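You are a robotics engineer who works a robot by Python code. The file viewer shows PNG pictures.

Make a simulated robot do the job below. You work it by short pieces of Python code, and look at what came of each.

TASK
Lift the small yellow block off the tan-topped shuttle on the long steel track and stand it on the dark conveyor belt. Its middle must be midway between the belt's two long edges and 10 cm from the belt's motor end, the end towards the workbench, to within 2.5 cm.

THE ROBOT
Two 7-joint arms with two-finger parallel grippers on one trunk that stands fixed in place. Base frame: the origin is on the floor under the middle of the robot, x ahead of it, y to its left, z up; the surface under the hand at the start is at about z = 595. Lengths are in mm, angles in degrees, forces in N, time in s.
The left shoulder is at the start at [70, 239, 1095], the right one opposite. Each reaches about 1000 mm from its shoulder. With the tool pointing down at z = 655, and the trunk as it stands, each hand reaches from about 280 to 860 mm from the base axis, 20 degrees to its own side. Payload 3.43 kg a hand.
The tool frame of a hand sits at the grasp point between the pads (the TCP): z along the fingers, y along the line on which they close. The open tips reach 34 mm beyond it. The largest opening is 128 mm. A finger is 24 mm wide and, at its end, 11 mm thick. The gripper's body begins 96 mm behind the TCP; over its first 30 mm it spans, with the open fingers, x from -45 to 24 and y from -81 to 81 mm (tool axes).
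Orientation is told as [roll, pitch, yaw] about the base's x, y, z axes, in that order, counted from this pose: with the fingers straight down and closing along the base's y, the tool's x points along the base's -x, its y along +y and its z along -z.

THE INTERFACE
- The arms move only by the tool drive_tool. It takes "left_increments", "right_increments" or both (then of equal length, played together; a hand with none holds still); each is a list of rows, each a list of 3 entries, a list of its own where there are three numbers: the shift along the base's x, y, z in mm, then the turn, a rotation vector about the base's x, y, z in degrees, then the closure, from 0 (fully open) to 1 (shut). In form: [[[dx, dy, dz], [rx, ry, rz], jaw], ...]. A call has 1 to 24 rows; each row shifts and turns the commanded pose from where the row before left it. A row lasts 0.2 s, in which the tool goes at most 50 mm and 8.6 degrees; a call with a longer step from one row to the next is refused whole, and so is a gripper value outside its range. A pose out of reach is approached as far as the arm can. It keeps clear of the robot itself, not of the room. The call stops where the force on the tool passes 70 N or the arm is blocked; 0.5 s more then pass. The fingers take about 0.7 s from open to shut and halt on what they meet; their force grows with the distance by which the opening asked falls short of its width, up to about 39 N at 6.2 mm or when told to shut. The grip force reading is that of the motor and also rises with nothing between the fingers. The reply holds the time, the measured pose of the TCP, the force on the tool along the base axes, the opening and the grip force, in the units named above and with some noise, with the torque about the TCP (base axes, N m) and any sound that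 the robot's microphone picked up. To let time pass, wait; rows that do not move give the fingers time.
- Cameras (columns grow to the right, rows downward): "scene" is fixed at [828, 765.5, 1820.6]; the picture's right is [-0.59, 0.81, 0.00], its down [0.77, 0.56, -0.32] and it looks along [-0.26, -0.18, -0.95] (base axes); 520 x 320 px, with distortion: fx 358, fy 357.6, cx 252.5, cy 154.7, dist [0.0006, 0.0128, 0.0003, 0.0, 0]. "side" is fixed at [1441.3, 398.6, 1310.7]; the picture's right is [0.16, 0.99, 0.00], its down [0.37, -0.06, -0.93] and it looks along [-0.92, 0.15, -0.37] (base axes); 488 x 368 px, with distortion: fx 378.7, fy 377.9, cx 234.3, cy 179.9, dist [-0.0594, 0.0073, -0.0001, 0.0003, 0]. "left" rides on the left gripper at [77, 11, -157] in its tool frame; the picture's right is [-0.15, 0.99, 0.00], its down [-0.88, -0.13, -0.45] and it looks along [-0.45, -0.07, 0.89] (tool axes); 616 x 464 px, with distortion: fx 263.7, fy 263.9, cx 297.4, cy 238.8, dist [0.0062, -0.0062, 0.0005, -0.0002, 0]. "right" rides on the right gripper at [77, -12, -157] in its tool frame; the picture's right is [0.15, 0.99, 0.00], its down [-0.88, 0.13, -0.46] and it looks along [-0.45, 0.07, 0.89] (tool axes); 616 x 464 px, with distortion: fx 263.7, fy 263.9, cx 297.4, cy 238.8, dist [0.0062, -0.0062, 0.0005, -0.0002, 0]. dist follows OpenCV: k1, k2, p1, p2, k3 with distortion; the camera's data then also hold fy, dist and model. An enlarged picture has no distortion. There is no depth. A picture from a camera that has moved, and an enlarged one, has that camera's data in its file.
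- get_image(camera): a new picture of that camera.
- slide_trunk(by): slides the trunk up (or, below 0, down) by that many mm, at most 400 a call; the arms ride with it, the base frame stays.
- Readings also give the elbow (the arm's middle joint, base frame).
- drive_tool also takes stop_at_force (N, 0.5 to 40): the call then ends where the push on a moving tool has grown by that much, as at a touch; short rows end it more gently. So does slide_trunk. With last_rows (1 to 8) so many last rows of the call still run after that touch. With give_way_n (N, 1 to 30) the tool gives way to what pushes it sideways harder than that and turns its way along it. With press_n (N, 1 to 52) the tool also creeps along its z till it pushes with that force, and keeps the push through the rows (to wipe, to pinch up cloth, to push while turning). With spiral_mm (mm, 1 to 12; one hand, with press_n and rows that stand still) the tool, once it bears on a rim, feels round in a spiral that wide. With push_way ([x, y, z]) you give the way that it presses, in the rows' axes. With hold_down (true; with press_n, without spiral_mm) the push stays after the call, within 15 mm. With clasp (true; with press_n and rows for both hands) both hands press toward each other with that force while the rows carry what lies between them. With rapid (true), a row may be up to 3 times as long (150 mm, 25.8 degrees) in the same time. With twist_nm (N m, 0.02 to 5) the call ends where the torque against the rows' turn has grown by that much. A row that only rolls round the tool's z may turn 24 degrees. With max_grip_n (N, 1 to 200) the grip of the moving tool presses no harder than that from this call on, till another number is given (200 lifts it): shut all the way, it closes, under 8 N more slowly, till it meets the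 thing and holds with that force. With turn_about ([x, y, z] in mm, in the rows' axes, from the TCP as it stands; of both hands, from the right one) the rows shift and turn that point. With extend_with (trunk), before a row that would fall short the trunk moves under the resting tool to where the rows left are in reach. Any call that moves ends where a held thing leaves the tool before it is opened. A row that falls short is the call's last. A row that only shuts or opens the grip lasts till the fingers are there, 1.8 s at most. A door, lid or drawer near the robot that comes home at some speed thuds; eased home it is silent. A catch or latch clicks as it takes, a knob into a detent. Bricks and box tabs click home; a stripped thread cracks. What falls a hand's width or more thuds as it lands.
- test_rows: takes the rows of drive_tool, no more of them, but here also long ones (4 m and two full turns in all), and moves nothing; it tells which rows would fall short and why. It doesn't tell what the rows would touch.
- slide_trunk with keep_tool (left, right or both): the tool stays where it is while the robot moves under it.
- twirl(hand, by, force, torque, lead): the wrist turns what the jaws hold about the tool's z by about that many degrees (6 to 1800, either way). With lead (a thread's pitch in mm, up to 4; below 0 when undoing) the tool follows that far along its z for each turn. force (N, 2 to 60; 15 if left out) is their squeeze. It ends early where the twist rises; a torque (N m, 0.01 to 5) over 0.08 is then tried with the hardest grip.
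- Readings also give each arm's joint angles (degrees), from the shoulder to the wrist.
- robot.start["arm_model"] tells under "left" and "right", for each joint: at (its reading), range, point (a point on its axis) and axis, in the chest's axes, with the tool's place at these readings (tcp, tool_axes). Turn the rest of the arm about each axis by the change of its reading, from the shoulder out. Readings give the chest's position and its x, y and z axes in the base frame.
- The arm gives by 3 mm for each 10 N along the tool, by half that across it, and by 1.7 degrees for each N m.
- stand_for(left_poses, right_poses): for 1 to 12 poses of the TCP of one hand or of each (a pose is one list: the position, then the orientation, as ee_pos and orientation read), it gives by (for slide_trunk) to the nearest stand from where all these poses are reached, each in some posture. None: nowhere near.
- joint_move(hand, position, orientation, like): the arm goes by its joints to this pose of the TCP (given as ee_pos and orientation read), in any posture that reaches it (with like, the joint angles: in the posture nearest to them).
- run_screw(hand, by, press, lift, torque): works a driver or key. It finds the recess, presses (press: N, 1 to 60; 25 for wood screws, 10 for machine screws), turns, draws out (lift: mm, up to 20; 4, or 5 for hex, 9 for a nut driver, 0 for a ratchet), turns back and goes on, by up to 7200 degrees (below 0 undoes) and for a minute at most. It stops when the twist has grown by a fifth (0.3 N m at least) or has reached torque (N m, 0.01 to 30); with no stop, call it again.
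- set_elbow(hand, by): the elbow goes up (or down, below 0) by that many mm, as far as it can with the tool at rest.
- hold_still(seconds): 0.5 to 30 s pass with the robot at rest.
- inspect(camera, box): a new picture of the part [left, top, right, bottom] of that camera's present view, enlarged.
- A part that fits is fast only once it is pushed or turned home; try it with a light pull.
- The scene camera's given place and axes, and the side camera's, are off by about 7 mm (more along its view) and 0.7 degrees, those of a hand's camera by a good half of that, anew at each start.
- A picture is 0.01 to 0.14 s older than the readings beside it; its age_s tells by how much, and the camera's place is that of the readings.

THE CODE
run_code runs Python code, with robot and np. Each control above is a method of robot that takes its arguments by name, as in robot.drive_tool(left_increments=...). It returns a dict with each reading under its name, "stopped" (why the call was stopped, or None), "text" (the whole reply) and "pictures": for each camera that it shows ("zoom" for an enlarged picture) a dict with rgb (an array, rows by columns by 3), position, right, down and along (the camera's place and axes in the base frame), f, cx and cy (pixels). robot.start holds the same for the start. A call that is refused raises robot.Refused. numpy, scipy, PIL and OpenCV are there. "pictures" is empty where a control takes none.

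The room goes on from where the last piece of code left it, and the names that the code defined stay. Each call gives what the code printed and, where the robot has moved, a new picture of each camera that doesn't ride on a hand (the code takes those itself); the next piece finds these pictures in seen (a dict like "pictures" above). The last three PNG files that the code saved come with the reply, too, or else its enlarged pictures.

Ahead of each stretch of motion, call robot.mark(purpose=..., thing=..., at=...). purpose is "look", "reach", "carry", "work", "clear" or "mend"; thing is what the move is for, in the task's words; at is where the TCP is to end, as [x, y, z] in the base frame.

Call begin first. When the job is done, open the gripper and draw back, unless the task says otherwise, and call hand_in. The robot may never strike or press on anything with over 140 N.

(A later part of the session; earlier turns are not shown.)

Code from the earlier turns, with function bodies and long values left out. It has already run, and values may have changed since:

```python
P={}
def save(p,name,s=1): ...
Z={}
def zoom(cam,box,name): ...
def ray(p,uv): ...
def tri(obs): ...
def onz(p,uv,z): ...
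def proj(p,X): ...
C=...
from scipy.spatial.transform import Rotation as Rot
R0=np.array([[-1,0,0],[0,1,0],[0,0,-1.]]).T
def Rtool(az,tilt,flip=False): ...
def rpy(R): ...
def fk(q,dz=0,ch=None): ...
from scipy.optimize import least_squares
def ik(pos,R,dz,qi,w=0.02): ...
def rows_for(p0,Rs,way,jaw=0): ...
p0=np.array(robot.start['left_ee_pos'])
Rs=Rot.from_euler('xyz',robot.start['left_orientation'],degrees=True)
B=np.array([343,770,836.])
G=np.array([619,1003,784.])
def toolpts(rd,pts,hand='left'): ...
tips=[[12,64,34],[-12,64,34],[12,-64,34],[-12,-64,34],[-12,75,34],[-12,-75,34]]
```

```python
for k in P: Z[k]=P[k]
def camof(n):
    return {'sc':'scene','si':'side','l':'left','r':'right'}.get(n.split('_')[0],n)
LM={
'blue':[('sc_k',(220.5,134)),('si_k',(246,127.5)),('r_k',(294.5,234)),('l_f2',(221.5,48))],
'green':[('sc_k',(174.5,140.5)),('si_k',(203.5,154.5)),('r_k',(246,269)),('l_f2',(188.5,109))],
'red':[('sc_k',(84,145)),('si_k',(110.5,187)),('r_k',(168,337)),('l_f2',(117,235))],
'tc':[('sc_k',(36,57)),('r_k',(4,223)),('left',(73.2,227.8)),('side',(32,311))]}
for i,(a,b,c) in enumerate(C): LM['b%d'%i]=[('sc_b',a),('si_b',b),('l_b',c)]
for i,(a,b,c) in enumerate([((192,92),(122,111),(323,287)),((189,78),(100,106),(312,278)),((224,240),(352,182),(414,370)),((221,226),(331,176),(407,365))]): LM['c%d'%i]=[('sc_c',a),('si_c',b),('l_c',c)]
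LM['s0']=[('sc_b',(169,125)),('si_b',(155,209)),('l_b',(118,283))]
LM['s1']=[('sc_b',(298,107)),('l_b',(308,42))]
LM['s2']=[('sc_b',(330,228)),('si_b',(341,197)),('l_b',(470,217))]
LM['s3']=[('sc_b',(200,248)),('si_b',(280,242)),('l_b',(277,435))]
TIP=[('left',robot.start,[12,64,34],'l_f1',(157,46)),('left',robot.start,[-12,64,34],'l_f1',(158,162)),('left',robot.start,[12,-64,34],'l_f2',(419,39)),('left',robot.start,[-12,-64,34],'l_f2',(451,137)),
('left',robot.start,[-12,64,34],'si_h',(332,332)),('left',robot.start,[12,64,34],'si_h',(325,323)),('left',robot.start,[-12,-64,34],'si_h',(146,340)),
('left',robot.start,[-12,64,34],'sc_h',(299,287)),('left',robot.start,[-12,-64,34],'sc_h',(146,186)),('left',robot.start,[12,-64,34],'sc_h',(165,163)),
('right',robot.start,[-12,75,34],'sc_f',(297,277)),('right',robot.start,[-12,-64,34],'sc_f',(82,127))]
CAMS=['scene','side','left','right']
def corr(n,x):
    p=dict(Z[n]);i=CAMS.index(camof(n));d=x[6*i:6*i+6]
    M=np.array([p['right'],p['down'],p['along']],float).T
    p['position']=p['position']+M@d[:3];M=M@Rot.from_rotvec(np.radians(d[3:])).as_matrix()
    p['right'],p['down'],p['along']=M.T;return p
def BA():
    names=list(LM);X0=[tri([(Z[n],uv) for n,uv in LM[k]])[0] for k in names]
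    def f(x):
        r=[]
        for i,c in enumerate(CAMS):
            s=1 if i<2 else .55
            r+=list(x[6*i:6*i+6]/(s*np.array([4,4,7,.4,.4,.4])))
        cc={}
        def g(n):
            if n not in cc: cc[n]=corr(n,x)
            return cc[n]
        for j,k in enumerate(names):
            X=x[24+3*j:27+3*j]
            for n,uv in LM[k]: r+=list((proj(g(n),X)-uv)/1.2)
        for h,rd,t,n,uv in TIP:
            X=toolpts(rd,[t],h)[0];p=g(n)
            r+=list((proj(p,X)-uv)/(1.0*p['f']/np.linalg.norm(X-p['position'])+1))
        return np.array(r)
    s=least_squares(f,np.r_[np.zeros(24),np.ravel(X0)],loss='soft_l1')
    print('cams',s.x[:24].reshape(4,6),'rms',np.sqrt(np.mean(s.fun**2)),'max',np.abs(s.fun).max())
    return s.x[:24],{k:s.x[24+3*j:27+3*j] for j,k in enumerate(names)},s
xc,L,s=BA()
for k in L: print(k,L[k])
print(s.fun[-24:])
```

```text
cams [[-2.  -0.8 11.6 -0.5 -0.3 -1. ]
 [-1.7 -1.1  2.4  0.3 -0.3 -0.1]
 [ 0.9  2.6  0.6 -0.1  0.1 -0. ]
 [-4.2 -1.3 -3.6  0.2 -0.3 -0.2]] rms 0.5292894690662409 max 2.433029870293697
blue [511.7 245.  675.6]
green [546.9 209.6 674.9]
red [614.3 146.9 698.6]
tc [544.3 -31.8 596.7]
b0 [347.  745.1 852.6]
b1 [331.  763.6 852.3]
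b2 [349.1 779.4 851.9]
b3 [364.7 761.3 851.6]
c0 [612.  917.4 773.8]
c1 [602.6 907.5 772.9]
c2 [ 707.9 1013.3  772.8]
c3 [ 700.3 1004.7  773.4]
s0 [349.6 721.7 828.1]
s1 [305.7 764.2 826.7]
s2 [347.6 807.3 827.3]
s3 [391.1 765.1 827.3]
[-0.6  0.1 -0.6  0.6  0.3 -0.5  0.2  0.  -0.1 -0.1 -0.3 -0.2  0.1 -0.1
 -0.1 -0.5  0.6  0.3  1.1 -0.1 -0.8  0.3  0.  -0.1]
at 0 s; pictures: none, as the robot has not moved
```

```python
def ease(n,a=0.3):
    t=(np.arange(n)+.5)/n;w=np.minimum(1,np.minimum(t,1-t)/a);return np.r_[0,np.cumsum(w)/w.sum()]
def mkrows(ps,Rs_,js):
    rows=[[(ps[i+1]-ps[i]).tolist(),np.degrees((Rs_[i+1]*Rs_[i].inv()).as_rotvec()).tolist(),float(js[i+1])] for i in range(len(ps)-1)]
    print('rows',len(rows),'max step',round(max(np.linalg.norm(r[0]) for r in rows),1),round(max(np.linalg.norm(r[1]) for r in rows),1))
    return rows
def line(pa,Ra,ja,pb,Rb,jb,n):
    s=ease(n);rv=(Rb*Ra.inv()).as_rotvec()
    return mkrows([pa+(pb-pa)*t for t in s],[Rot.from_rotvec(rv*t)*Ra for t in s],[ja+(jb-ja)*t for t in s])
TILT=55;AZ=41.3
Ra=Rtool(AZ,TILT);za=Ra.apply([0,0,-1]);va=np.array([np.cos(np.radians(AZ)),np.sin(np.radians(AZ)),0])
Bt=np.mean([L['b%d'%i] for i in range(4)],0)
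g=Bt-17*va+[0,0,8.3];pre=g-45*za+[0,0,12]
print(Bt,g,pre)
rows=line(p0,Rs,0,pre,Ra,0.55,12)
t=robot.test_rows(left_increments=rows)['text'];print(t)
assert 'every row' in t
robot.mark(purpose='reach',thing='small yellow block',at=g.tolist())
r1=robot.drive_tool(left_increments=rows);print(r1['text'])
cmd_p,cmd_R=pre.copy(),Ra
Z['l_1']=robot.get_image(camera='left')['pictures']['left'];save(Z['l_1'],'left.png',2)
zoom('side',[254,152,324,207],'si_1');zoom('scene',[312,97,392,152],'sc_1')
```

```text
[347.9 762.3 852.1] [335.2 751.1 860.4] [307.5 726.8 898.2]
rows 12 max step 29.8 8.0
every row is in reach
time: 3.8
left_ee_pos: [305.9, 725.7, 898.3]
left_orientation: [-0.4, -55.0, 41.6]
left_force: [0.4, 0.4, 0.7]
left_ft_torque: [-0.04, 0.02, 0.02]
left_grip_width: 59.1
left_grasp_force: 0.1
left_joint angles: [77.2, 127.9, -97.3, 133.4, 25.1, -45.1, 80.9]
left_elbow: [-163.0, 596.2, 1144.4]
right_ee_pos: [603.2, 121.8, 1068.6]
right_orientation: [-0.1, 0.2, 0.0]
right_force: [0.0, -0.5, 0.2]
right_ft_torque: [0.0, 0.03, -0.04]
right_grip_width: 127.8
right_grasp_force: 0.0
right_joint angles: [102.9, -3.8, -74.7, 67.6, -83.2, 108.0, -105.8]
right_elbow: [484.1, -180.2, 1196.3]
left joints allow a turn about the tool's z of: [360.0, -160.0]
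trunk travel left (down, up): [-575.0, 365.0]
chest position: [1.3, 2.7, 1094.0]
chest axes: [[1.0, 0.0, -0.0023], [0.0, 1.0, -0.0025], [0.0023, 0.0025, 1.0]]
si_1 (372, 488, 3) {'position': array([1441.3,  398.6, 1310.7]), 'right': array([0.2, 1. , 0. ]), 'down': array([ 0.4, -0.1, -0.9]), 'along': array([-0.9,  0.1, -0.4]), 'f': 2550.4, 'cx': -125.6, 'cy': 188.8, 'age_s': 0.021}
sc_1 (321, 520, 3) {'position': array([ 828. ,  765.5, 1820.6]), 'right': array([-0.6,  0.8,  0. ]), 'down': array([ 0.8,  0.6, -0.3]), 'along': array([-0.3, -0.2, -0.9]), 'f': 2085.0, 'cx': -319.2, 'cy': 336.5, 'age_s': 0.054}
at 4 s; pictures: scene, side, left.png, si_1.png, sc_1.png
```

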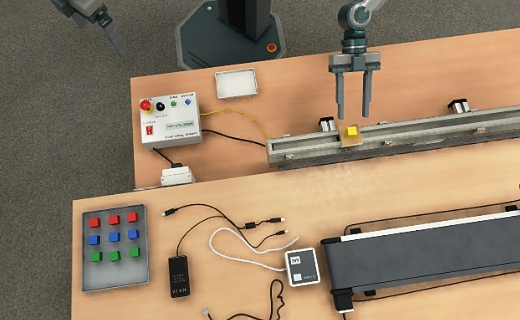

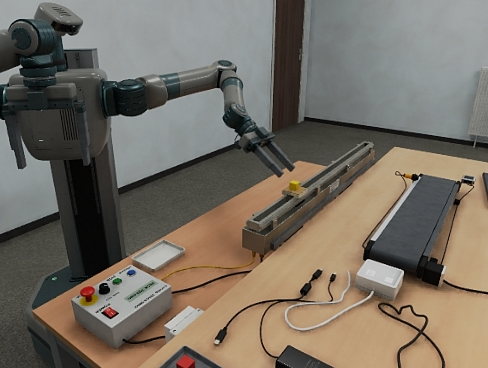

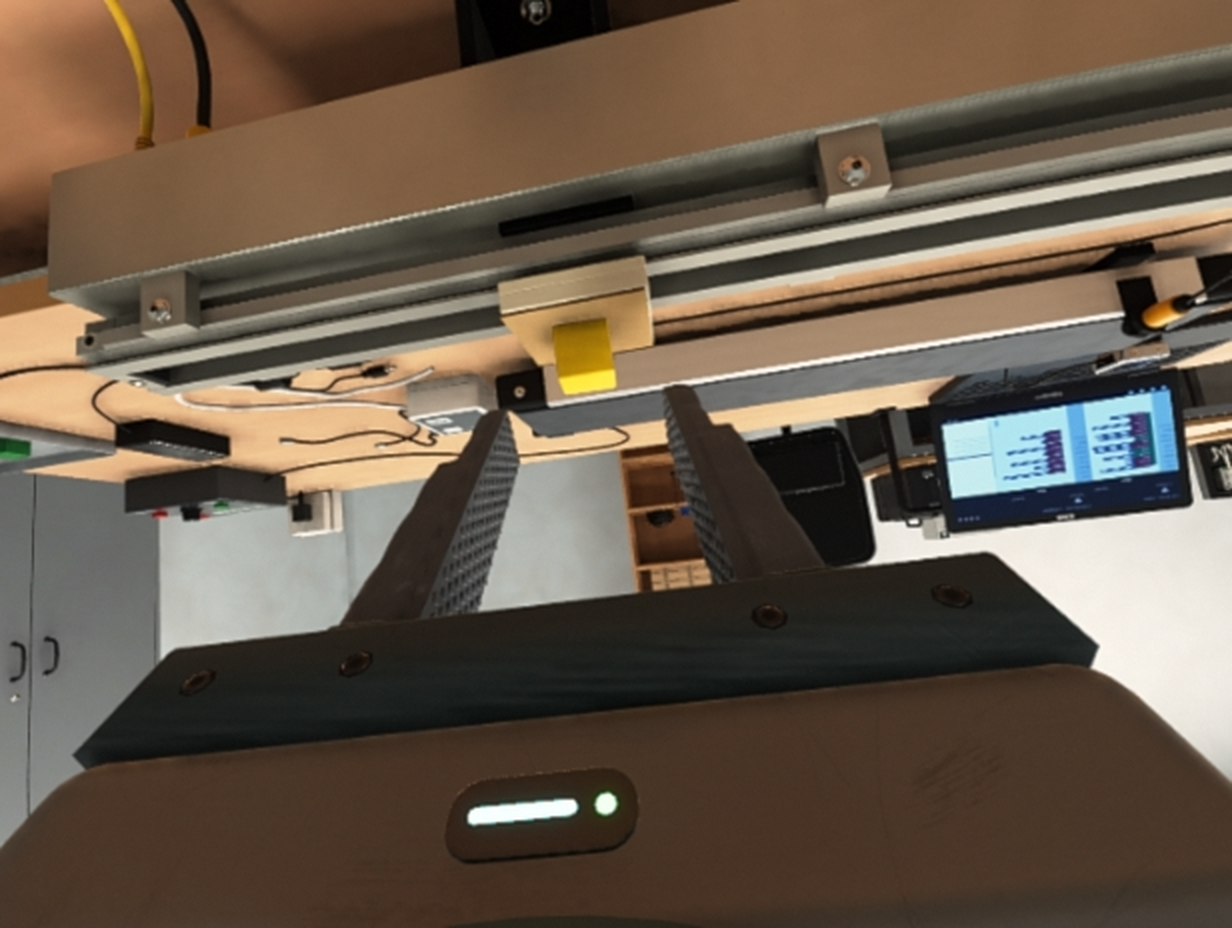

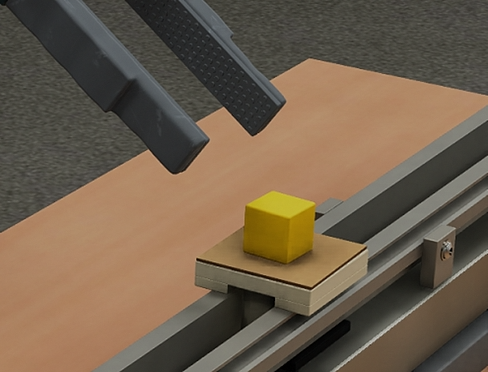

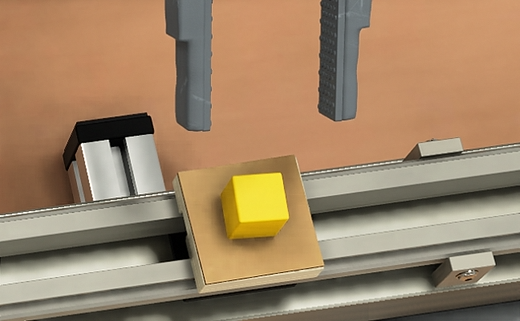

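```python
zoom('left',[235,120,355,240],'l_1z')
w=r1['left_grip_width']/2
tips=[[12,w,34],[-12,w,34],[12,-w,34],[-12,-w,34]]
for t,X in zip(tips,toolpts(r1,tips)): print(t,X,[proj(corr(n,xc),X) for n in ('l_1z','si_1','sc_1')])
for k in L:
    if k[0] in 'bsc' and len(k)==2: print(k,[proj(corr(n,xc),L[k]) for n in ('l_1z','si_1','sc_1')])
save(Z['l_1z'],'l_1z.png',2)
```

```text
l_1z (462, 616, 3) {'position': array([168.1, 621.1, 926.8]), 'right': array([-0.6,  0.8,  0.1]), 'down': array([ 0.2, -0. ,  1. ]), 'along': array([ 0.8,  0.6, -0.1]), 'f': 1016.8, 'cx': 317.1, 'cy': 457.3, 'age_s': 0.05}
[12, 29.55, 34] [302.2 761.7 868.9] [array([443.9, 269. ]), array([253.3, 139. ]), array([317.8, 114.1])]
[-12, 29.55, 34] [312.5 770.8 888.5] [array([454.3, 381.8]), array([279.7, 107.6]), array([334.8, 123.6])]
[12, -29.55, 34] [341.2 717.2 869.1] [array([146.2, 311.6]), array([186.8, 172. ]), array([198.7, 122.5])]
[-12, -29.55, 34] [351.5 726.4 888.7] [array([171.7, 420.2]), array([213.4, 139.9]), array([213. , 132.2])]
b0 [array([240.2, 256.9]), array([244.9, 205.2]), array([232.1, 175.5])]
b1 [array([349.8, 240.8]), array([272.5, 191.3]), array([281. , 172.7])]
b2 [array([354.3, 272.8]), array([315.4, 203.9]), array([288.8, 218.1])]
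b3 [array([256.8, 284.6]), array([288.7, 219.1]), array([240.3, 221.5])]
c0 [array([231.2, 317.4]), array([834.7, 604.3]), array([200.8, 841.8])]
c1 [array([224.7, 309.2]), array([800.3, 596.1]), array([193.7, 813.5])]
c2 [array([277. , 367.9]), array([1201. ,  717.5]), array([ 264.1, 1138.3])]
c3 [array([272.9, 365.3]), array([1167.8,  706.9]), array([ 257.4, 1112.6])]
s0 [array([128.7, 139. ]), array([196.7, 257.4]), array([178.1, 172.2])]
s1 [array([413.4,  78.5]), array([255.7, 220.3]), array([294.4, 155.7])]
s2 [array([428.6, 191.4]), array([366.6, 246.6]), array([324.2, 264.9])]
s3 [array([205.5, 230.6]), array([310.6, 287.8]), array([206.2, 282.8])]
at 4 s; pictures: l_1z.png
```

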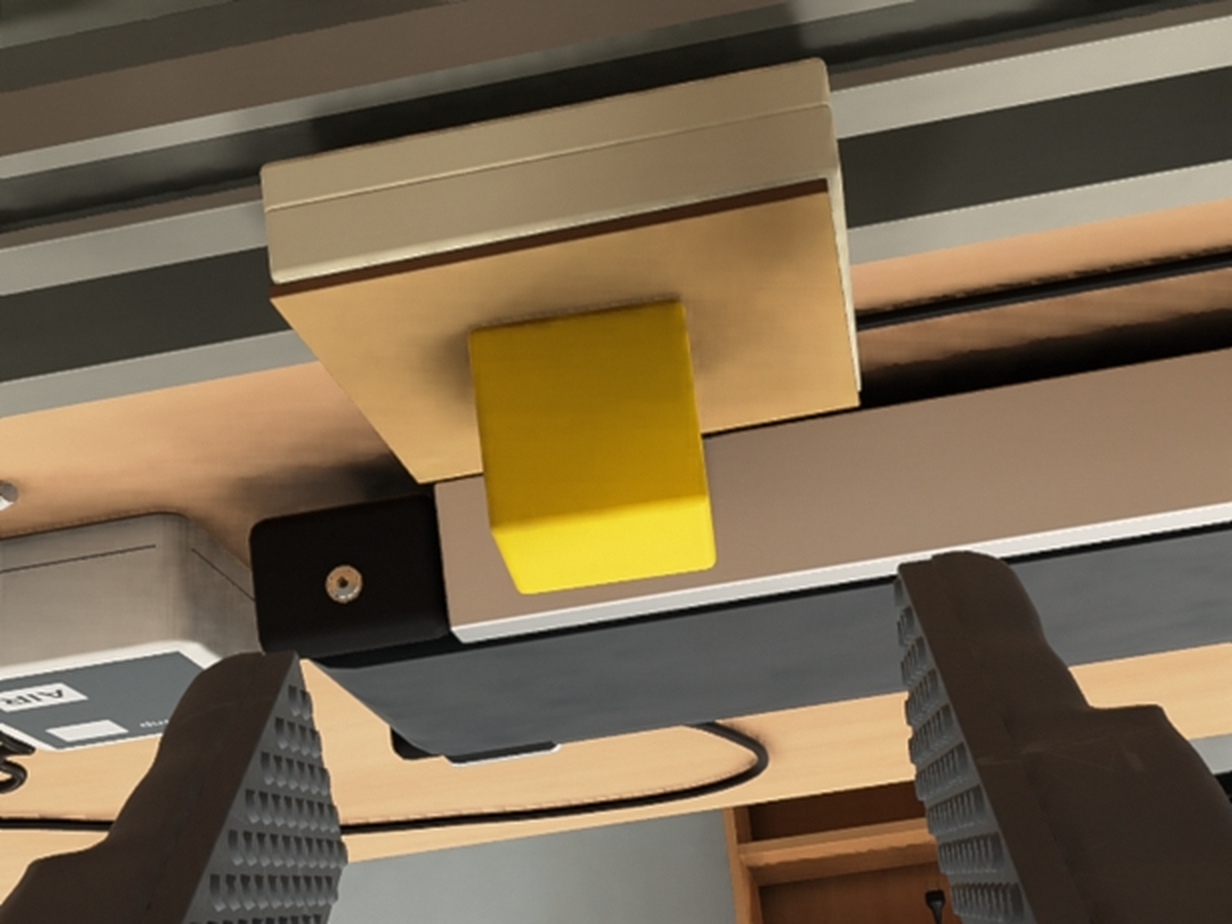

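```python
np.set_printoptions(precision=2,suppress=True)
def Tof(rd,h='left'): return Rot.from_euler('xyz',rd[h+'_orientation'],degrees=True).as_matrix()@R0
for rd,n in ((robot.start,'l_b'),(r1,'l_1'),(r1,'l_1z')):
    T=Tof(rd);p=Z[n];print(T.T@(p['position']-rd['left_ee_pos']),100*T.T@p['along'],100*T.T@p['right'])
for k,uv in dict(b0=(245,263.5),b1=(354,247),b2=(358,283),b3=(260,297),s0=(135.5,150),s1=(413.5,95.5),s2=(429.5,202.5),s3=(209.5,242),c0=(231.5,321.5),c1=(225,314)).items(): LM[k].append(('l_1z',uv))
TIP+=[('left',r1,[12,w,34],'l_1z',(448,281)),('left',r1,[12,-w,34],'l_1z',(149,325)),
('left',r1,[12,w,34],'si_1',(252,136)),('left',r1,[-12,w,34],'si_1',(279,105)),('left',r1,[-12,-w,34],'si_1',(210,138)),
('left',r1,[12,w,34],'sc_1',(318,112)),('left',r1,[-12,w,34],'sc_1',(335,122)),('left',r1,[-12,-w,34],'sc_1',(211,131))]
RD=[robot.start,r1];POSE={'l_1z':1,'l_1':1}
T00=Tof(robot.start);p_=Z['l_b'];CM=T00.T@np.array([p_['right'],p_['down'],p_['along']]).T;CP=np.array([77,11,-157.])
def truepose(i,x):
    d=x[24+6*i:30+6*i];return np.array(RD[i]['left_ee_pos'])+d[:3],Rot.from_rotvec(np.radians(d[3:])).as_matrix()@Tof(RD[i])
def corr2(n,x):
    if camof(n)!='left': return corr(n,x)
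    p=dict(Z[n]);d=x[12:18];tp,T=truepose(POSE.get(n,0),x)
    M=T@CM;p['position']=tp+T@CP+M@d[:3];M=M@Rot.from_rotvec(np.radians(d[3:])).as_matrix()
    p['right'],p['down'],p['along']=M.T;return p
def BA2():
    names=list(LM);X0=[tri([(Z[n],uv) for n,uv in LM[k]])[0] for k in names];N=24+6*len(RD)
    def f(x):
        r=[]
        for i,c in enumerate(CAMS):
            s=1 if i<2 else .55
            r+=list(x[6*i:6*i+6]/(s*np.array([4,4,7,.4,.4,.4])))
        for i in range(len(RD)): r+=list(x[24+6*i:30+6*i]/np.array([1.2,1.2,1.2,.3,.3,.3]))
        cc={}
        def g(n):
            if n not in cc: cc[n]=corr2(n,x)
            return cc[n]
        for j,k in enumerate(names):
            X=x[N+3*j:N+3+3*j]
            for n,uv in LM[k]:
                p=g(n);r+=list((proj(p,X)-uv)/(0.8+.3*p['f']/np.linalg.norm(X-p['position'])))
        for h,rd,t,n,uv in TIP:
            if h=='left':
                tp,T=truepose([a is rd for a in RD].index(True),x);X=tp+T@np.array(t)
            else: X=toolpts(rd,[t],h)[0]
            p=g(n)
            r+=list((proj(p,X)-uv)/((0.5 if h=='left' else 1.5)*p['f']/np.linalg.norm(X-p['position'])+1))
        return np.array(r)
    s=least_squares(f,np.r_[np.zeros(N),np.ravel(X0)],loss='soft_l1')
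    print('cams',s.x[:N].reshape(-1,6),'rms',np.sqrt(np.mean(s.fun**2)),'max',np.abs(s.fun).max())
    return s.x[:N],{k:s.x[N+3*j:N+3+3*j] for j,k in enumerate(names)},s
xc,L,s=BA2()
for k in L: print(k,L[k])
for a,b,o in (('b0','b3',0),('b1','b2',0),('b0','b1',90),('b3','b2',90)):
    d=L[b]-L[a];print(np.linalg.norm(d),np.degrees(np.arctan2(d[1],d[0]))-o)
```

```text
[  77.7   12.5 -158.5] [-44.93  -6.58  89.1 ] [-14.39  98.96   0.05]
[  75.59   12.17 -157.73] [-45.14  -6.44  89.01] [-14.63  98.92  -0.27]
[  75.59   12.17 -157.73] [-45.14  -6.44  89.01] [-14.63  98.92  -0.27]
cams [[-1.49 -0.99 12.56 -0.51 -0.29 -0.91]
 [-1.42 -1.99  3.48  0.23 -0.29 -0.03]
 [ 1.89  2.29 -0.73 -0.07  0.17  0.08]
 [-3.37 -1.03 -3.88  0.16 -0.37 -0.15]
 [ 0.9   0.68  0.02 -0.08  0.01  0.02]
 [ 0.35 -0.45  0.33  0.11 -0.01  0.1 ]] rms 0.5190333761834764 max 2.2739579668074437
blue [511.98 245.78 675.98]
green [547.16 210.42 675.3 ]
red [614.4  147.68 698.97]
tc [544.45 -31.14 596.64]
b0 [347.73 745.5  851.93]
b1 [331.8  764.23 851.54]
b2 [350.   779.75 851.9 ]
b3 [365.81 761.49 851.91]
c0 [612.79 917.2  773.62]
c1 [603.38 907.35 772.93]
c2 [ 708.61 1012.95  772.89]
c3 [ 701.03 1004.37  773.58]
s0 [350.47 722.09 827.85]
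s1 [306.93 764.22 827.39]
s2 [348.67 807.47 827.38]
s3 [392.15 765.35 827.57]
24.13663600066246 41.4891295899737
23.915565637260958 40.45492559721059
24.596567761386044 40.371838777987705
24.15849803751333 40.89190098693243
at 4 s; pictures: none, as the robot has not moved
```

```python
np.set_printoptions(precision=1,suppress=True)
AZ=40.8;Ra2=Rtool(AZ,TILT);va=np.array([np.cos(np.radians(AZ)),np.sin(np.radians(AZ)),0])
Bt=np.mean([L['b%d'%i] for i in range(4)],0)
g=Bt-17*va;g[2]=861.0
cur=truepose(1,xc)[0]
rows=line(cur,Ra,0.55,g,Ra2,0.55,5)
robot.mark(purpose='reach',thing='small yellow block',at=g.tolist())
r2=robot.drive_tool(left_increments=rows);print(g,r2['stopped'],r2['left_ee_pos'],r2['left_orientation'],r2['left_force'])
if r2['stopped'] is None and np.linalg.norm(np.array(r2['left_ee_pos'])-g)<3.5 and np.linalg.norm(r2['left_force'])<3:
    r3=robot.drive_tool(left_increments=[[[0,0,0],[0,0,0],1.0]],max_grip_n=20);print(r3['text'])
zoom('left',[235,120,355,240],'l_2z');zoom('side',[254,152,324,207],'si_2');zoom('scene',[312,97,392,152],'sc_2')
```

```text
rows 5 max step 14.9 0.1
[336.  751.6 861. ] None [335.5, 751.4, 860.8] [-0.3, -55.0, 41.3] [-0.3, 0.8, 0.3]
time: 7.1
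left_ee_pos: [335.6, 751.4, 861.2]
left_orientation: [-0.4, -54.9, 41.2]
left_force: [-0.1, -0.5, 1.6]
left_mean force: [-0.02, -0.23, 0.18]
left_ft_torque: [0.02, 0.0, -0.02]
left_grip_width: 24.4
left_grasp_force: 17.5
left_joint angles: [81.1, 122.1, -103.6, 126.1, 21.6, -42.9, 81.9]
left_elbow: [-128.3, 619.4, 1117.8]
right_ee_pos: [603.2, 121.7, 1068.6]
right_orientation: [-0.1, 0.2, 0.0]
right_force: [-0.5, -0.4, 0.7]
right_mean force: [-0.09, 0.1, 0.03]
right_ft_torque: [0.03, -0.01, 0.0]
right_grip_width: 127.8
right_grasp_force: 0.0
right_joint angles: [102.9, -3.8, -74.7, 67.6, -83.1, 108.0, -105.8]
right_elbow: [484.1, -180.2, 1196.3]
left joints allow a turn about the tool's z of: [360.0, -160.0]
trunk travel left (down, up): [-575.0, 365.0]
chest position: [1.4, 2.7, 1093.8]
chest axes: [[1.0, 0.0, -0.0024], [0.0, 1.0, -0.0025], [0.0024, 0.0025, 1.0]]
l_2z (462, 616, 3) {'position': array([197. , 648.4, 889.2]), 'right': array([-0.6,  0.8,  0.1]), 'down': array([ 0.2, -0. ,  1. ]), 'along': array([ 0.8,  0.6, -0.1]), 'f': 1016.8, 'cx': 317.1, 'cy': 457.3, 'age_s': 0.029}
si_2 (372, 488, 3) {'position': array([1441.3,  398.6, 1310.7]), 'right': array([0.2, 1. , 0. ]), 'down': array([ 0.4, -0.1, -0.9]), 'along': array([-0.9,  0.1, -0.4]), 'f': 2550.4, 'cx': -125.6, 'cy': 188.8, 'age_s': 0.033}
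sc_2 (321, 520, 3) {'position': array([ 828. ,  765.5, 1820.6]), 'right': array([-0.6,  0.8,  0. ]), 'down': array([ 0.8,  0.6, -0.3]), 'along': array([-0.3, -0.2, -0.9]), 'f': 2085.0, 'cx': -319.2, 'cy': 336.5, 'age_s': 0.032}
at 7 s; pictures: scene, side, l_2z.png, si_2.png, sc_2.png
```

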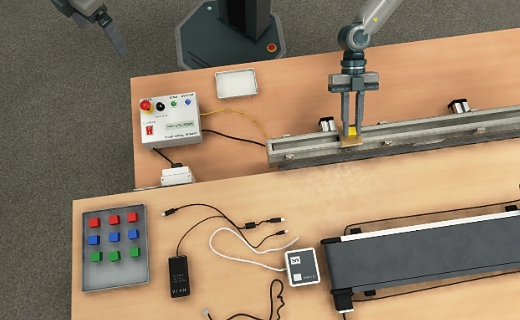

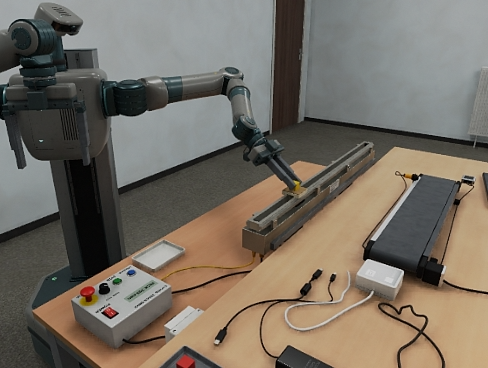

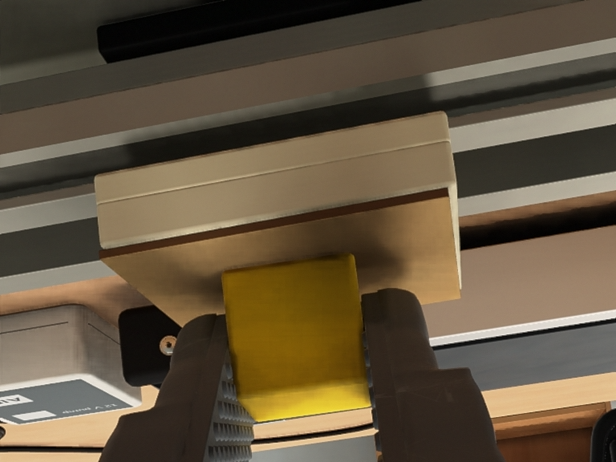

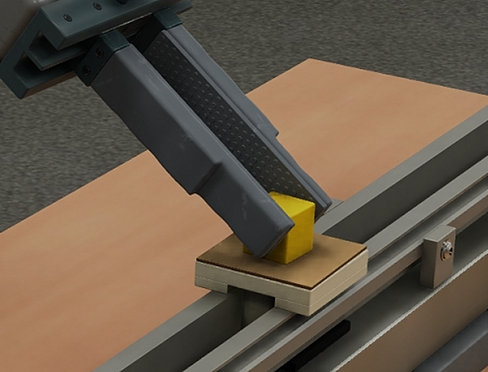

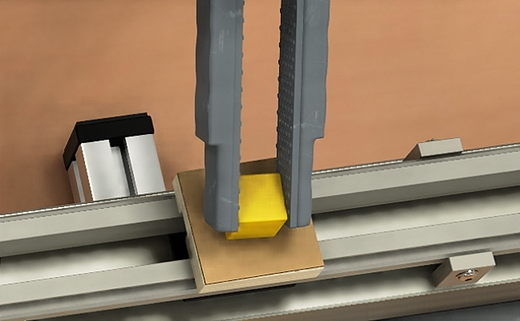

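```python
sc=corr2('sc_c',xc)
zb=774
e=[onz(sc,uv,zb) for uv in [(192,92),(519,45),(221,226),(519,180)]]
print(np.array(e))
u=(e[1]-e[0])/np.linalg.norm(e[1]-e[0])+(e[3]-e[2])/np.linalg.norm(e[3]-e[2]);u/=np.linalg.norm(u);v=np.array([u[1],-u[0],0])
M=(L['c0']+L['c3'])/2
print('u',u*100,'M',M,[((X-M)@u,(X-M)@v) for X in e])
for uv in [(141,103),(152,168),(163,229),(128,93),(158,240)]:
    X=onz(sc,uv,750);print(uv,X,(X-M)@u,(X-M)@v)
X,er=tri([(corr2('l_c',xc),(271,292)),(corr2('l_1z',xc),(172,291.5))]);print('roller axis bolt',X,er,(X-M)@u,(X-M)@v)
zoom('scene',[312,228,392,298],'sc_e');zoom('side',[356,230,436,285],'si_e')
save(Z['sc_e'],'sc_e.png',2);save(Z['si_e'],'si_e.png',2)
```

```text
[[ 613.2  917.   774. ]
 [ 383.7 1149.3  774. ]
 [ 699.9 1003.8  774. ]
 [ 497.3 1207.1  774. ]]
u [-70.4  71.    0. ] M [656.9 960.8 773.6] [(np.float64(-0.3354282466712407), np.float64(-61.868574439881485)), (np.float64(326.2064258405449), np.float64(-61.14687784621029)), (np.float64(0.25234652536183655), np.float64(60.82461818779028)), (np.float64(287.25638913182274), np.float64(60.190304891266834))]
(141, 103) [647.3 886.  750. ] -46.31956063390929 -59.47599290280218
(152, 168) [692.1 928.1 750. ] -48.01322606019837 1.933436376554428
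(163, 229) [732.3 966.7 750. ] -48.91035306220392 57.6547480577638
(128, 93) [647.  870.5 750. ] -57.111251128935734 -70.68348711921661
(158, 240) [743.3 968.2 750. ] -55.62272896166509 66.58119815325911
roller axis bolt [621.5 887.5 756.6] [0.3, 0.3] -27.110285848958107 -76.77628091860764
sc_e (321, 520, 3) {'position': array([ 828. ,  765.5, 1820.6]), 'right': array([-0.6,  0.8,  0. ]), 'down': array([ 0.8,  0.6, -0.3]), 'along': array([-0.3, -0.2, -0.9]), 'f': 1641.5, 'cx': -196.1, 'cy': -336.0, 'age_s': 0.032}
si_e (372, 488, 3) {'position': array([1441.3,  398.6, 1310.7]), 'right': array([0.2, 1. , 0. ]), 'down': array([ 0.4, -0.1, -0.9]), 'along': array([-0.9,  0.1, -0.4]), 'f': 2214.9, 'cx': -716.9, 'cy': -276.4, 'age_s': 0.033}
at 7 s; pictures: sc_e.png, si_e.png
```

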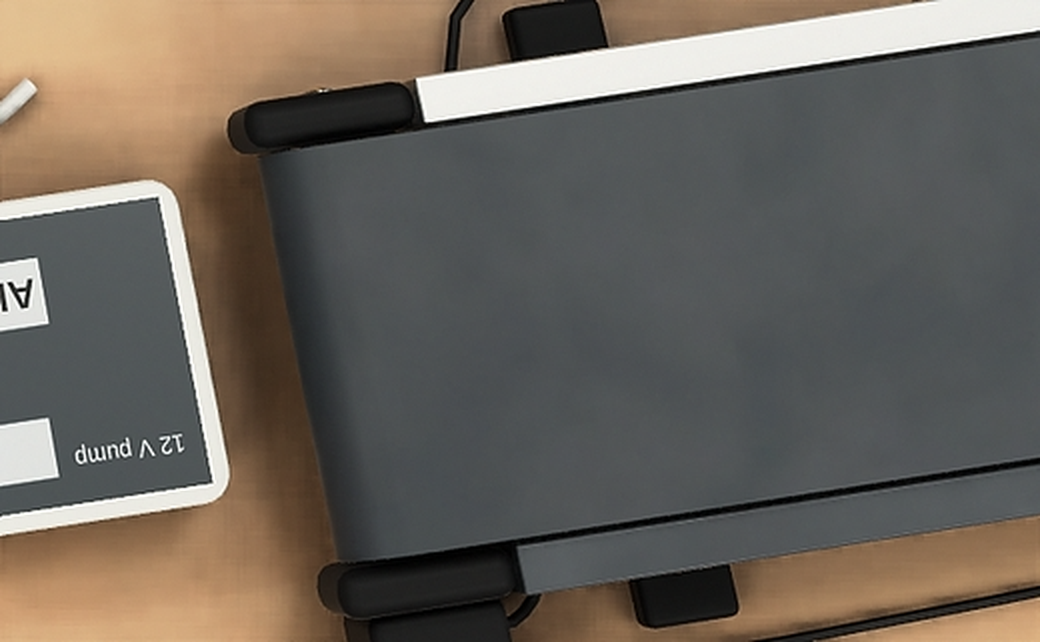

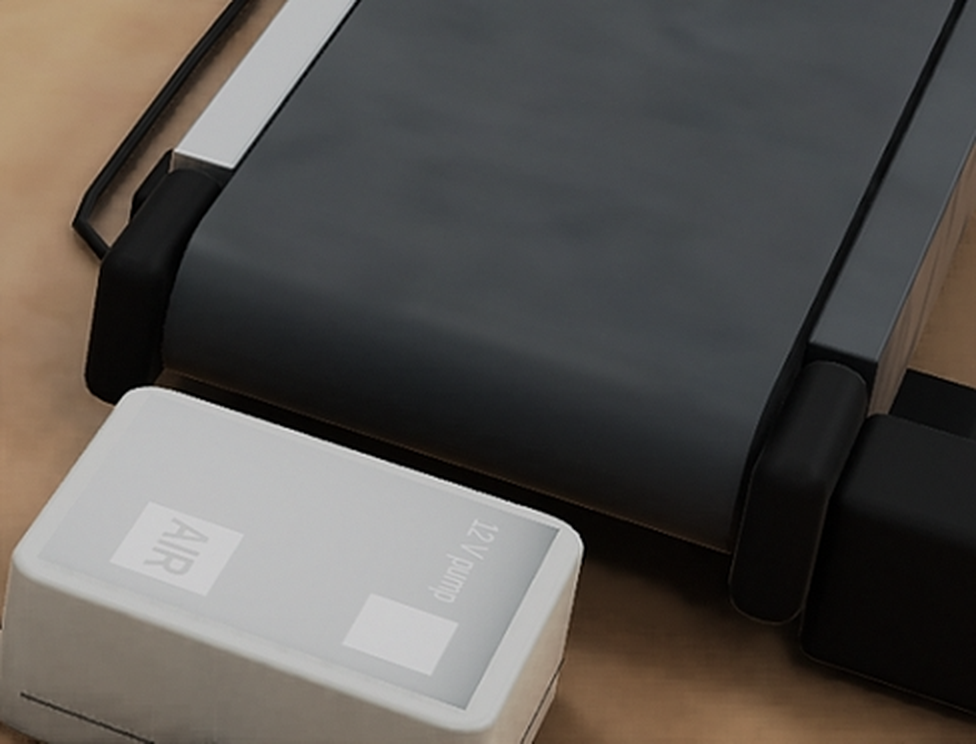

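```python
GO=M+55*u
Rb=Rtool(45,TILT);vb=np.array([1,1,0])/np.sqrt(2)
pl=GO-17.3*vb;pl[2]=775.5+33.5
ab=pl+[0,0,10]
def bez(cp,n,a=0.3):
    t=np.linspace(0,1,400)[:,None];from math import comb
    k=len(cp)-1;c=sum(comb(k,i)*t**i*(1-t)**(k-i)*np.array(cp[i]) for i in range(k+1))
    sl=np.r_[0,np.cumsum(np.linalg.norm(np.diff(c,axis=0),axis=1))];s=ease(n,a)
    return [np.array([np.interp(x*sl[-1],sl,c[:,j]) for j in range(3)]) for x in s],s
cur=np.array([335.7,751.4,861.0])
ps,ss=bez([cur,cur+[0,0,60],cur+[0,0,70],ab+[0,0,110],ab+[0,0,70],ab],18,0.4)
rv=(Rb*Ra2.inv()).as_rotvec()
rows=mkrows(ps,[Rot.from_rotvec(rv*np.clip((t-.08)/.84,0,1))*Ra2 for t in ss],[1]*len(ps))
print(GO,pl);print(np.array(ps))
t=robot.test_rows(left_increments=rows+[[[0,0,-16],[0,0,0],1]])['text'];print(t)
assert 'every row' in t
robot.mark(purpose='carry',thing='small yellow block',at=pl.tolist())
r4=robot.drive_tool(left_increments=rows);print(r4['text'])
zoom('left',[175,100,375,260],'l_4z');zoom('side',[356,195,446,275],'si_4');zoom('scene',[312,228,392,298],'sc_4')
for n in ('l_4z','si_4','sc_4'): save(Z[n],n+'.png',2)
```

```text
rows 18 max step 40.8 0.5
[618.2 999.8 773.6] [605.9 987.6 809. ]
[[335.7 751.4 861. ]
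 [335.7 751.4 863.8]
 [335.9 751.5 872.3]
 [338.  753.4 886.2]
 [347.6 761.8 900.8]
 [365.4 777.4 910.1]
 [388.5 797.6 915.4]
 [416.2 821.8 917.9]
 [446.9 848.6 918. ]
 [477.6 875.4 915.9]
 [508.2 902.1 911.6]
 [538.4 928.6 904.6]
 [565.1 951.9 894.5]
 [586.1 970.2 880.7]
 [599.6 982.  862.9]
 [604.8 986.6 844.4]
 [605.8 987.5 830.3]
 [605.9 987.6 821.8]
 [605.9 987.6 819. ]]
every row is in reach
time: 11.7
left_ee_pos: [604.9, 989.4, 820.0]
left_orientation: [-0.2, -55.0, 45.2]
left_force: [-0.2, -0.6, 0.6]
left_ft_torque: [0.0, 0.02, 0.03]
left_grip_width: 24.4
left_grasp_force: 17.2
left_joint angles: [66.3, 73.9, -81.4, 41.8, 71.3, -23.0, 30.2]
left_elbow: [209.0, 642.8, 1040.1]
right_ee_pos: [603.3, 121.9, 1068.6]
right_orientation: [-0.1, 0.2, 0.0]
right_force: [-0.1, -0.3, 0.0]
right_ft_torque: [-0.02, 0.02, 0.0]
right_grip_width: 127.8
right_grasp_force: 0.0
right_joint angles: [103.0, -3.6, -74.6, 68.1, -83.1, 108.0, -105.5]
right_elbow: [483.0, -183.0, 1199.5]
left joints allow a turn about the tool's z of: [200.0, -150.0]
trunk travel left (down, up): [-575.0, 365.0]
chest position: [4.0, 3.5, 1094.5]
chest axes: [[1.0, 0.0, -0.0038], [0.0, 1.0, -0.0031], [0.0038, 0.0031, 1.0]]
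l_4z (462, 616, 3) {'position': array([474.6, 875. , 846.8]), 'right': array([-0.6,  0.8,  0.1]), 'down': array([0.2, 0. , 1. ]), 'along': array([ 0.7,  0.7, -0.1]), 'f': 762.3, 'cx': 372.4, 'cy': 400.8, 'age_s': 0.029}
si_4 (372, 488, 3) {'position': array([1441.3,  398.6, 1310.7]), 'right': array([0.2, 1. , 0. ]), 'down': array([ 0.4, -0.1, -0.9]), 'along': array([-0.9,  0.1, -0.4]), 'f': 1715.7, 'cx': -523.4, 'cy': -69.0, 'age_s': 0.033}
sc_4 (321, 520, 3) {'position': array([ 828. ,  765.5, 1820.6]), 'right': array([-0.6,  0.8,  0. ]), 'down': array([ 0.8,  0.6, -0.3]), 'along': array([-0.3, -0.2, -0.9]), 'f': 1641.5, 'cx': -196.1, 'cy': -336.0, 'age_s': 0.032}
at 12 s; pictures: scene, side, l_4z.png, si_4.png, sc_4.png
```

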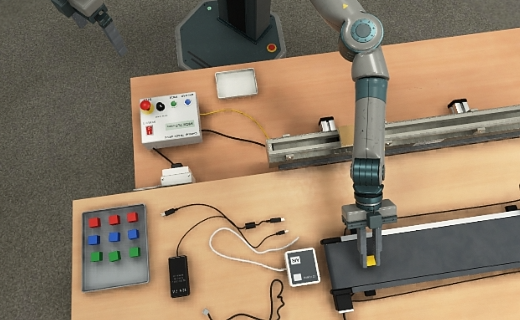

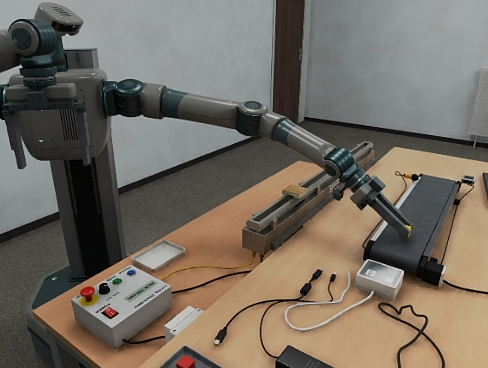

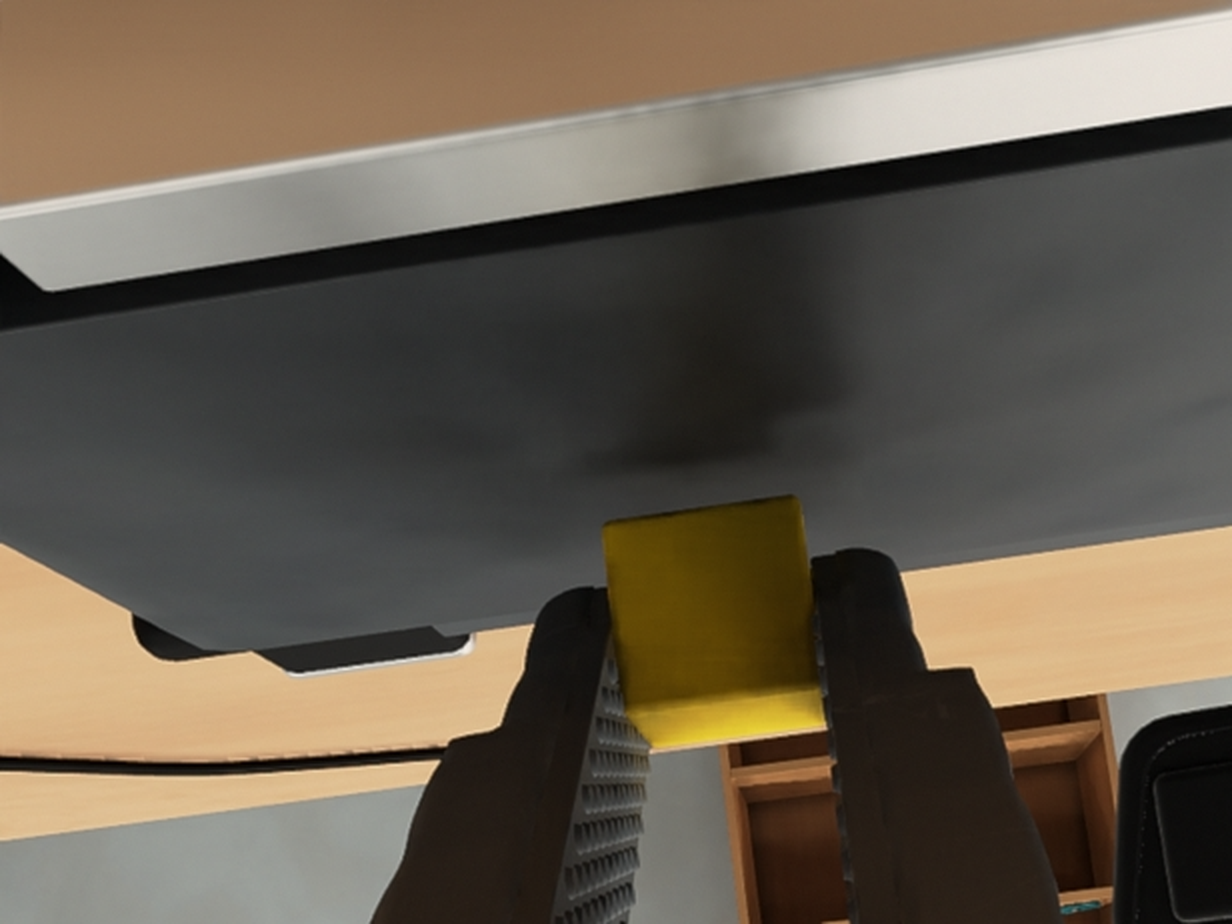

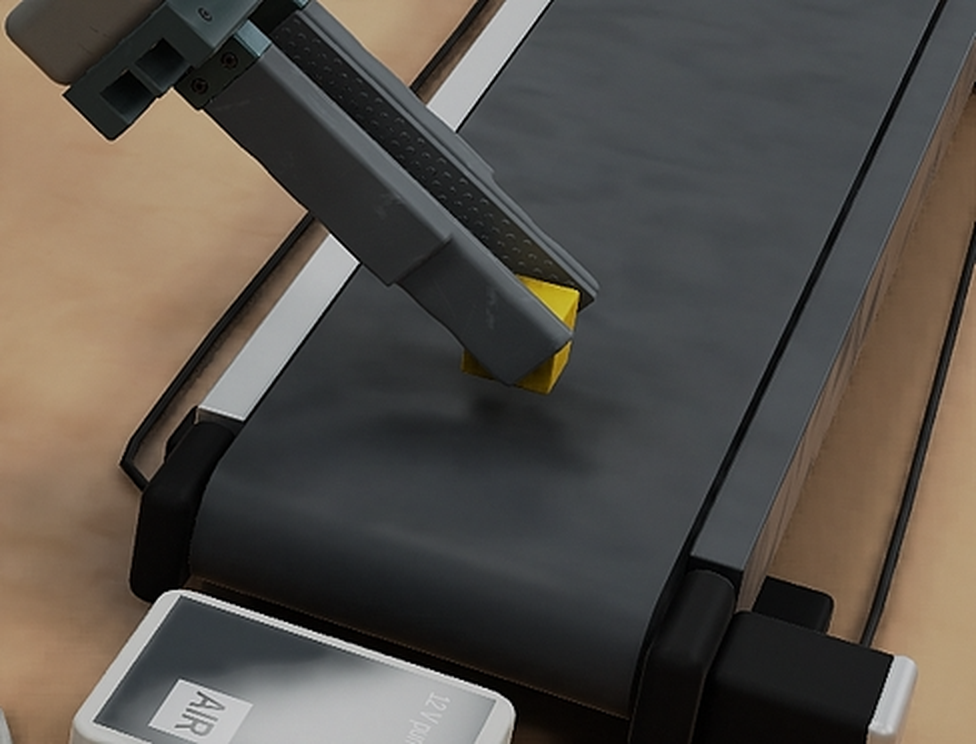

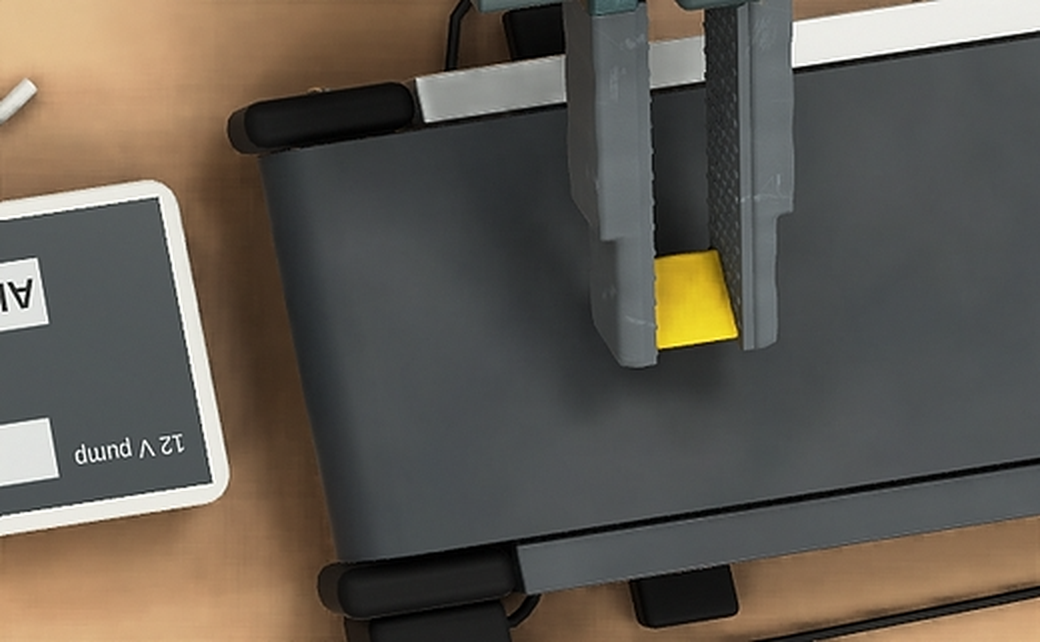

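```python
robot.mark(purpose='carry',thing='small yellow block',at=pl.tolist())
rows=[[[0.4,-0.6,-3],[0,0,0],1]]*2+[[[0,0,-2],[0,0,0],1]]*2+[[[0,0,-1.5],[0,0,0],1]]*4
r5=robot.drive_tool(left_increments=rows,stop_at_force=2.5);print(r5['stopped']);print(r5['text'])
zoom('left',[175,100,375,260],'l_5z');zoom('side',[376,205,436,255],'si_5')
for n in ('l_5z','si_5'): save(Z[n],n+'.png',2)
```

```text
stopped in row 6 (left hand): the force on the tool changed by as much as was asked; the commanded pose now lies on the row's line, as far along as the tool got
time: 13.5
left_ee_pos: [606.8, 986.0, 810.2]
left_orientation: [-0.2, -55.1, 45.3]
left_force: [0.7, 0.7, 0.8]
left_ft_torque: [0.09, -0.01, -0.03]
left_grip_width: 24.4
left_grasp_force: 17.0
left_joint angles: [65.1, 73.2, -81.3, 41.2, 71.0, -21.9, 31.1]
left_elbow: [215.1, 640.9, 1034.7]
right_ee_pos: [603.4, 121.8, 1068.5]
right_orientation: [-0.1, 0.2, 0.0]
right_force: [0.1, -0.2, -0.4]
right_ft_torque: [0.01, 0.0, 0.0]
right_grip_width: 127.8
right_grasp_force: 0.0
right_joint angles: [103.0, -3.7, -74.6, 68.1, -83.1, 108.0, -105.5]
right_elbow: [483.0, -183.0, 1199.5]
left joints allow a turn about the tool's z of: [200.0, -150.0]
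trunk travel left (down, up): [-575.0, 365.0]
chest position: [4.0, 3.4, 1094.5]
chest axes: [[1.0, 0.0, -0.0038], [0.0, 1.0, -0.003], [0.0038, 0.003, 1.0]]
stopped in row 6 (left hand): the force on the tool changed by as much as was asked; the commanded pose now lies on the row's line, as far along as the tool got
l_5z (462, 616, 3) {'position': array([475.6, 872. , 836.6]), 'right': array([-0.6,  0.8,  0.1]), 'down': array([0.2, 0. , 1. ]), 'along': array([ 0.7,  0.7, -0.1]), 'f': 762.3, 'cx': 372.4, 'cy': 400.8, 'age_s': 0.046}
si_5 (372, 488, 3) {'position': array([1441.3,  398.6, 1310.7]), 'right': array([0.2, 1. , 0. ]), 'down': array([ 0.4, -0.1, -0.9]), 'along': array([-0.9,  0.1, -0.4]), 'f': 2746.8, 'cx': -1019.7, 'cy': -184.4, 'age_s': 0.051}
at 14 s; pictures: scene, side, l_5z.png, si_5.png
```

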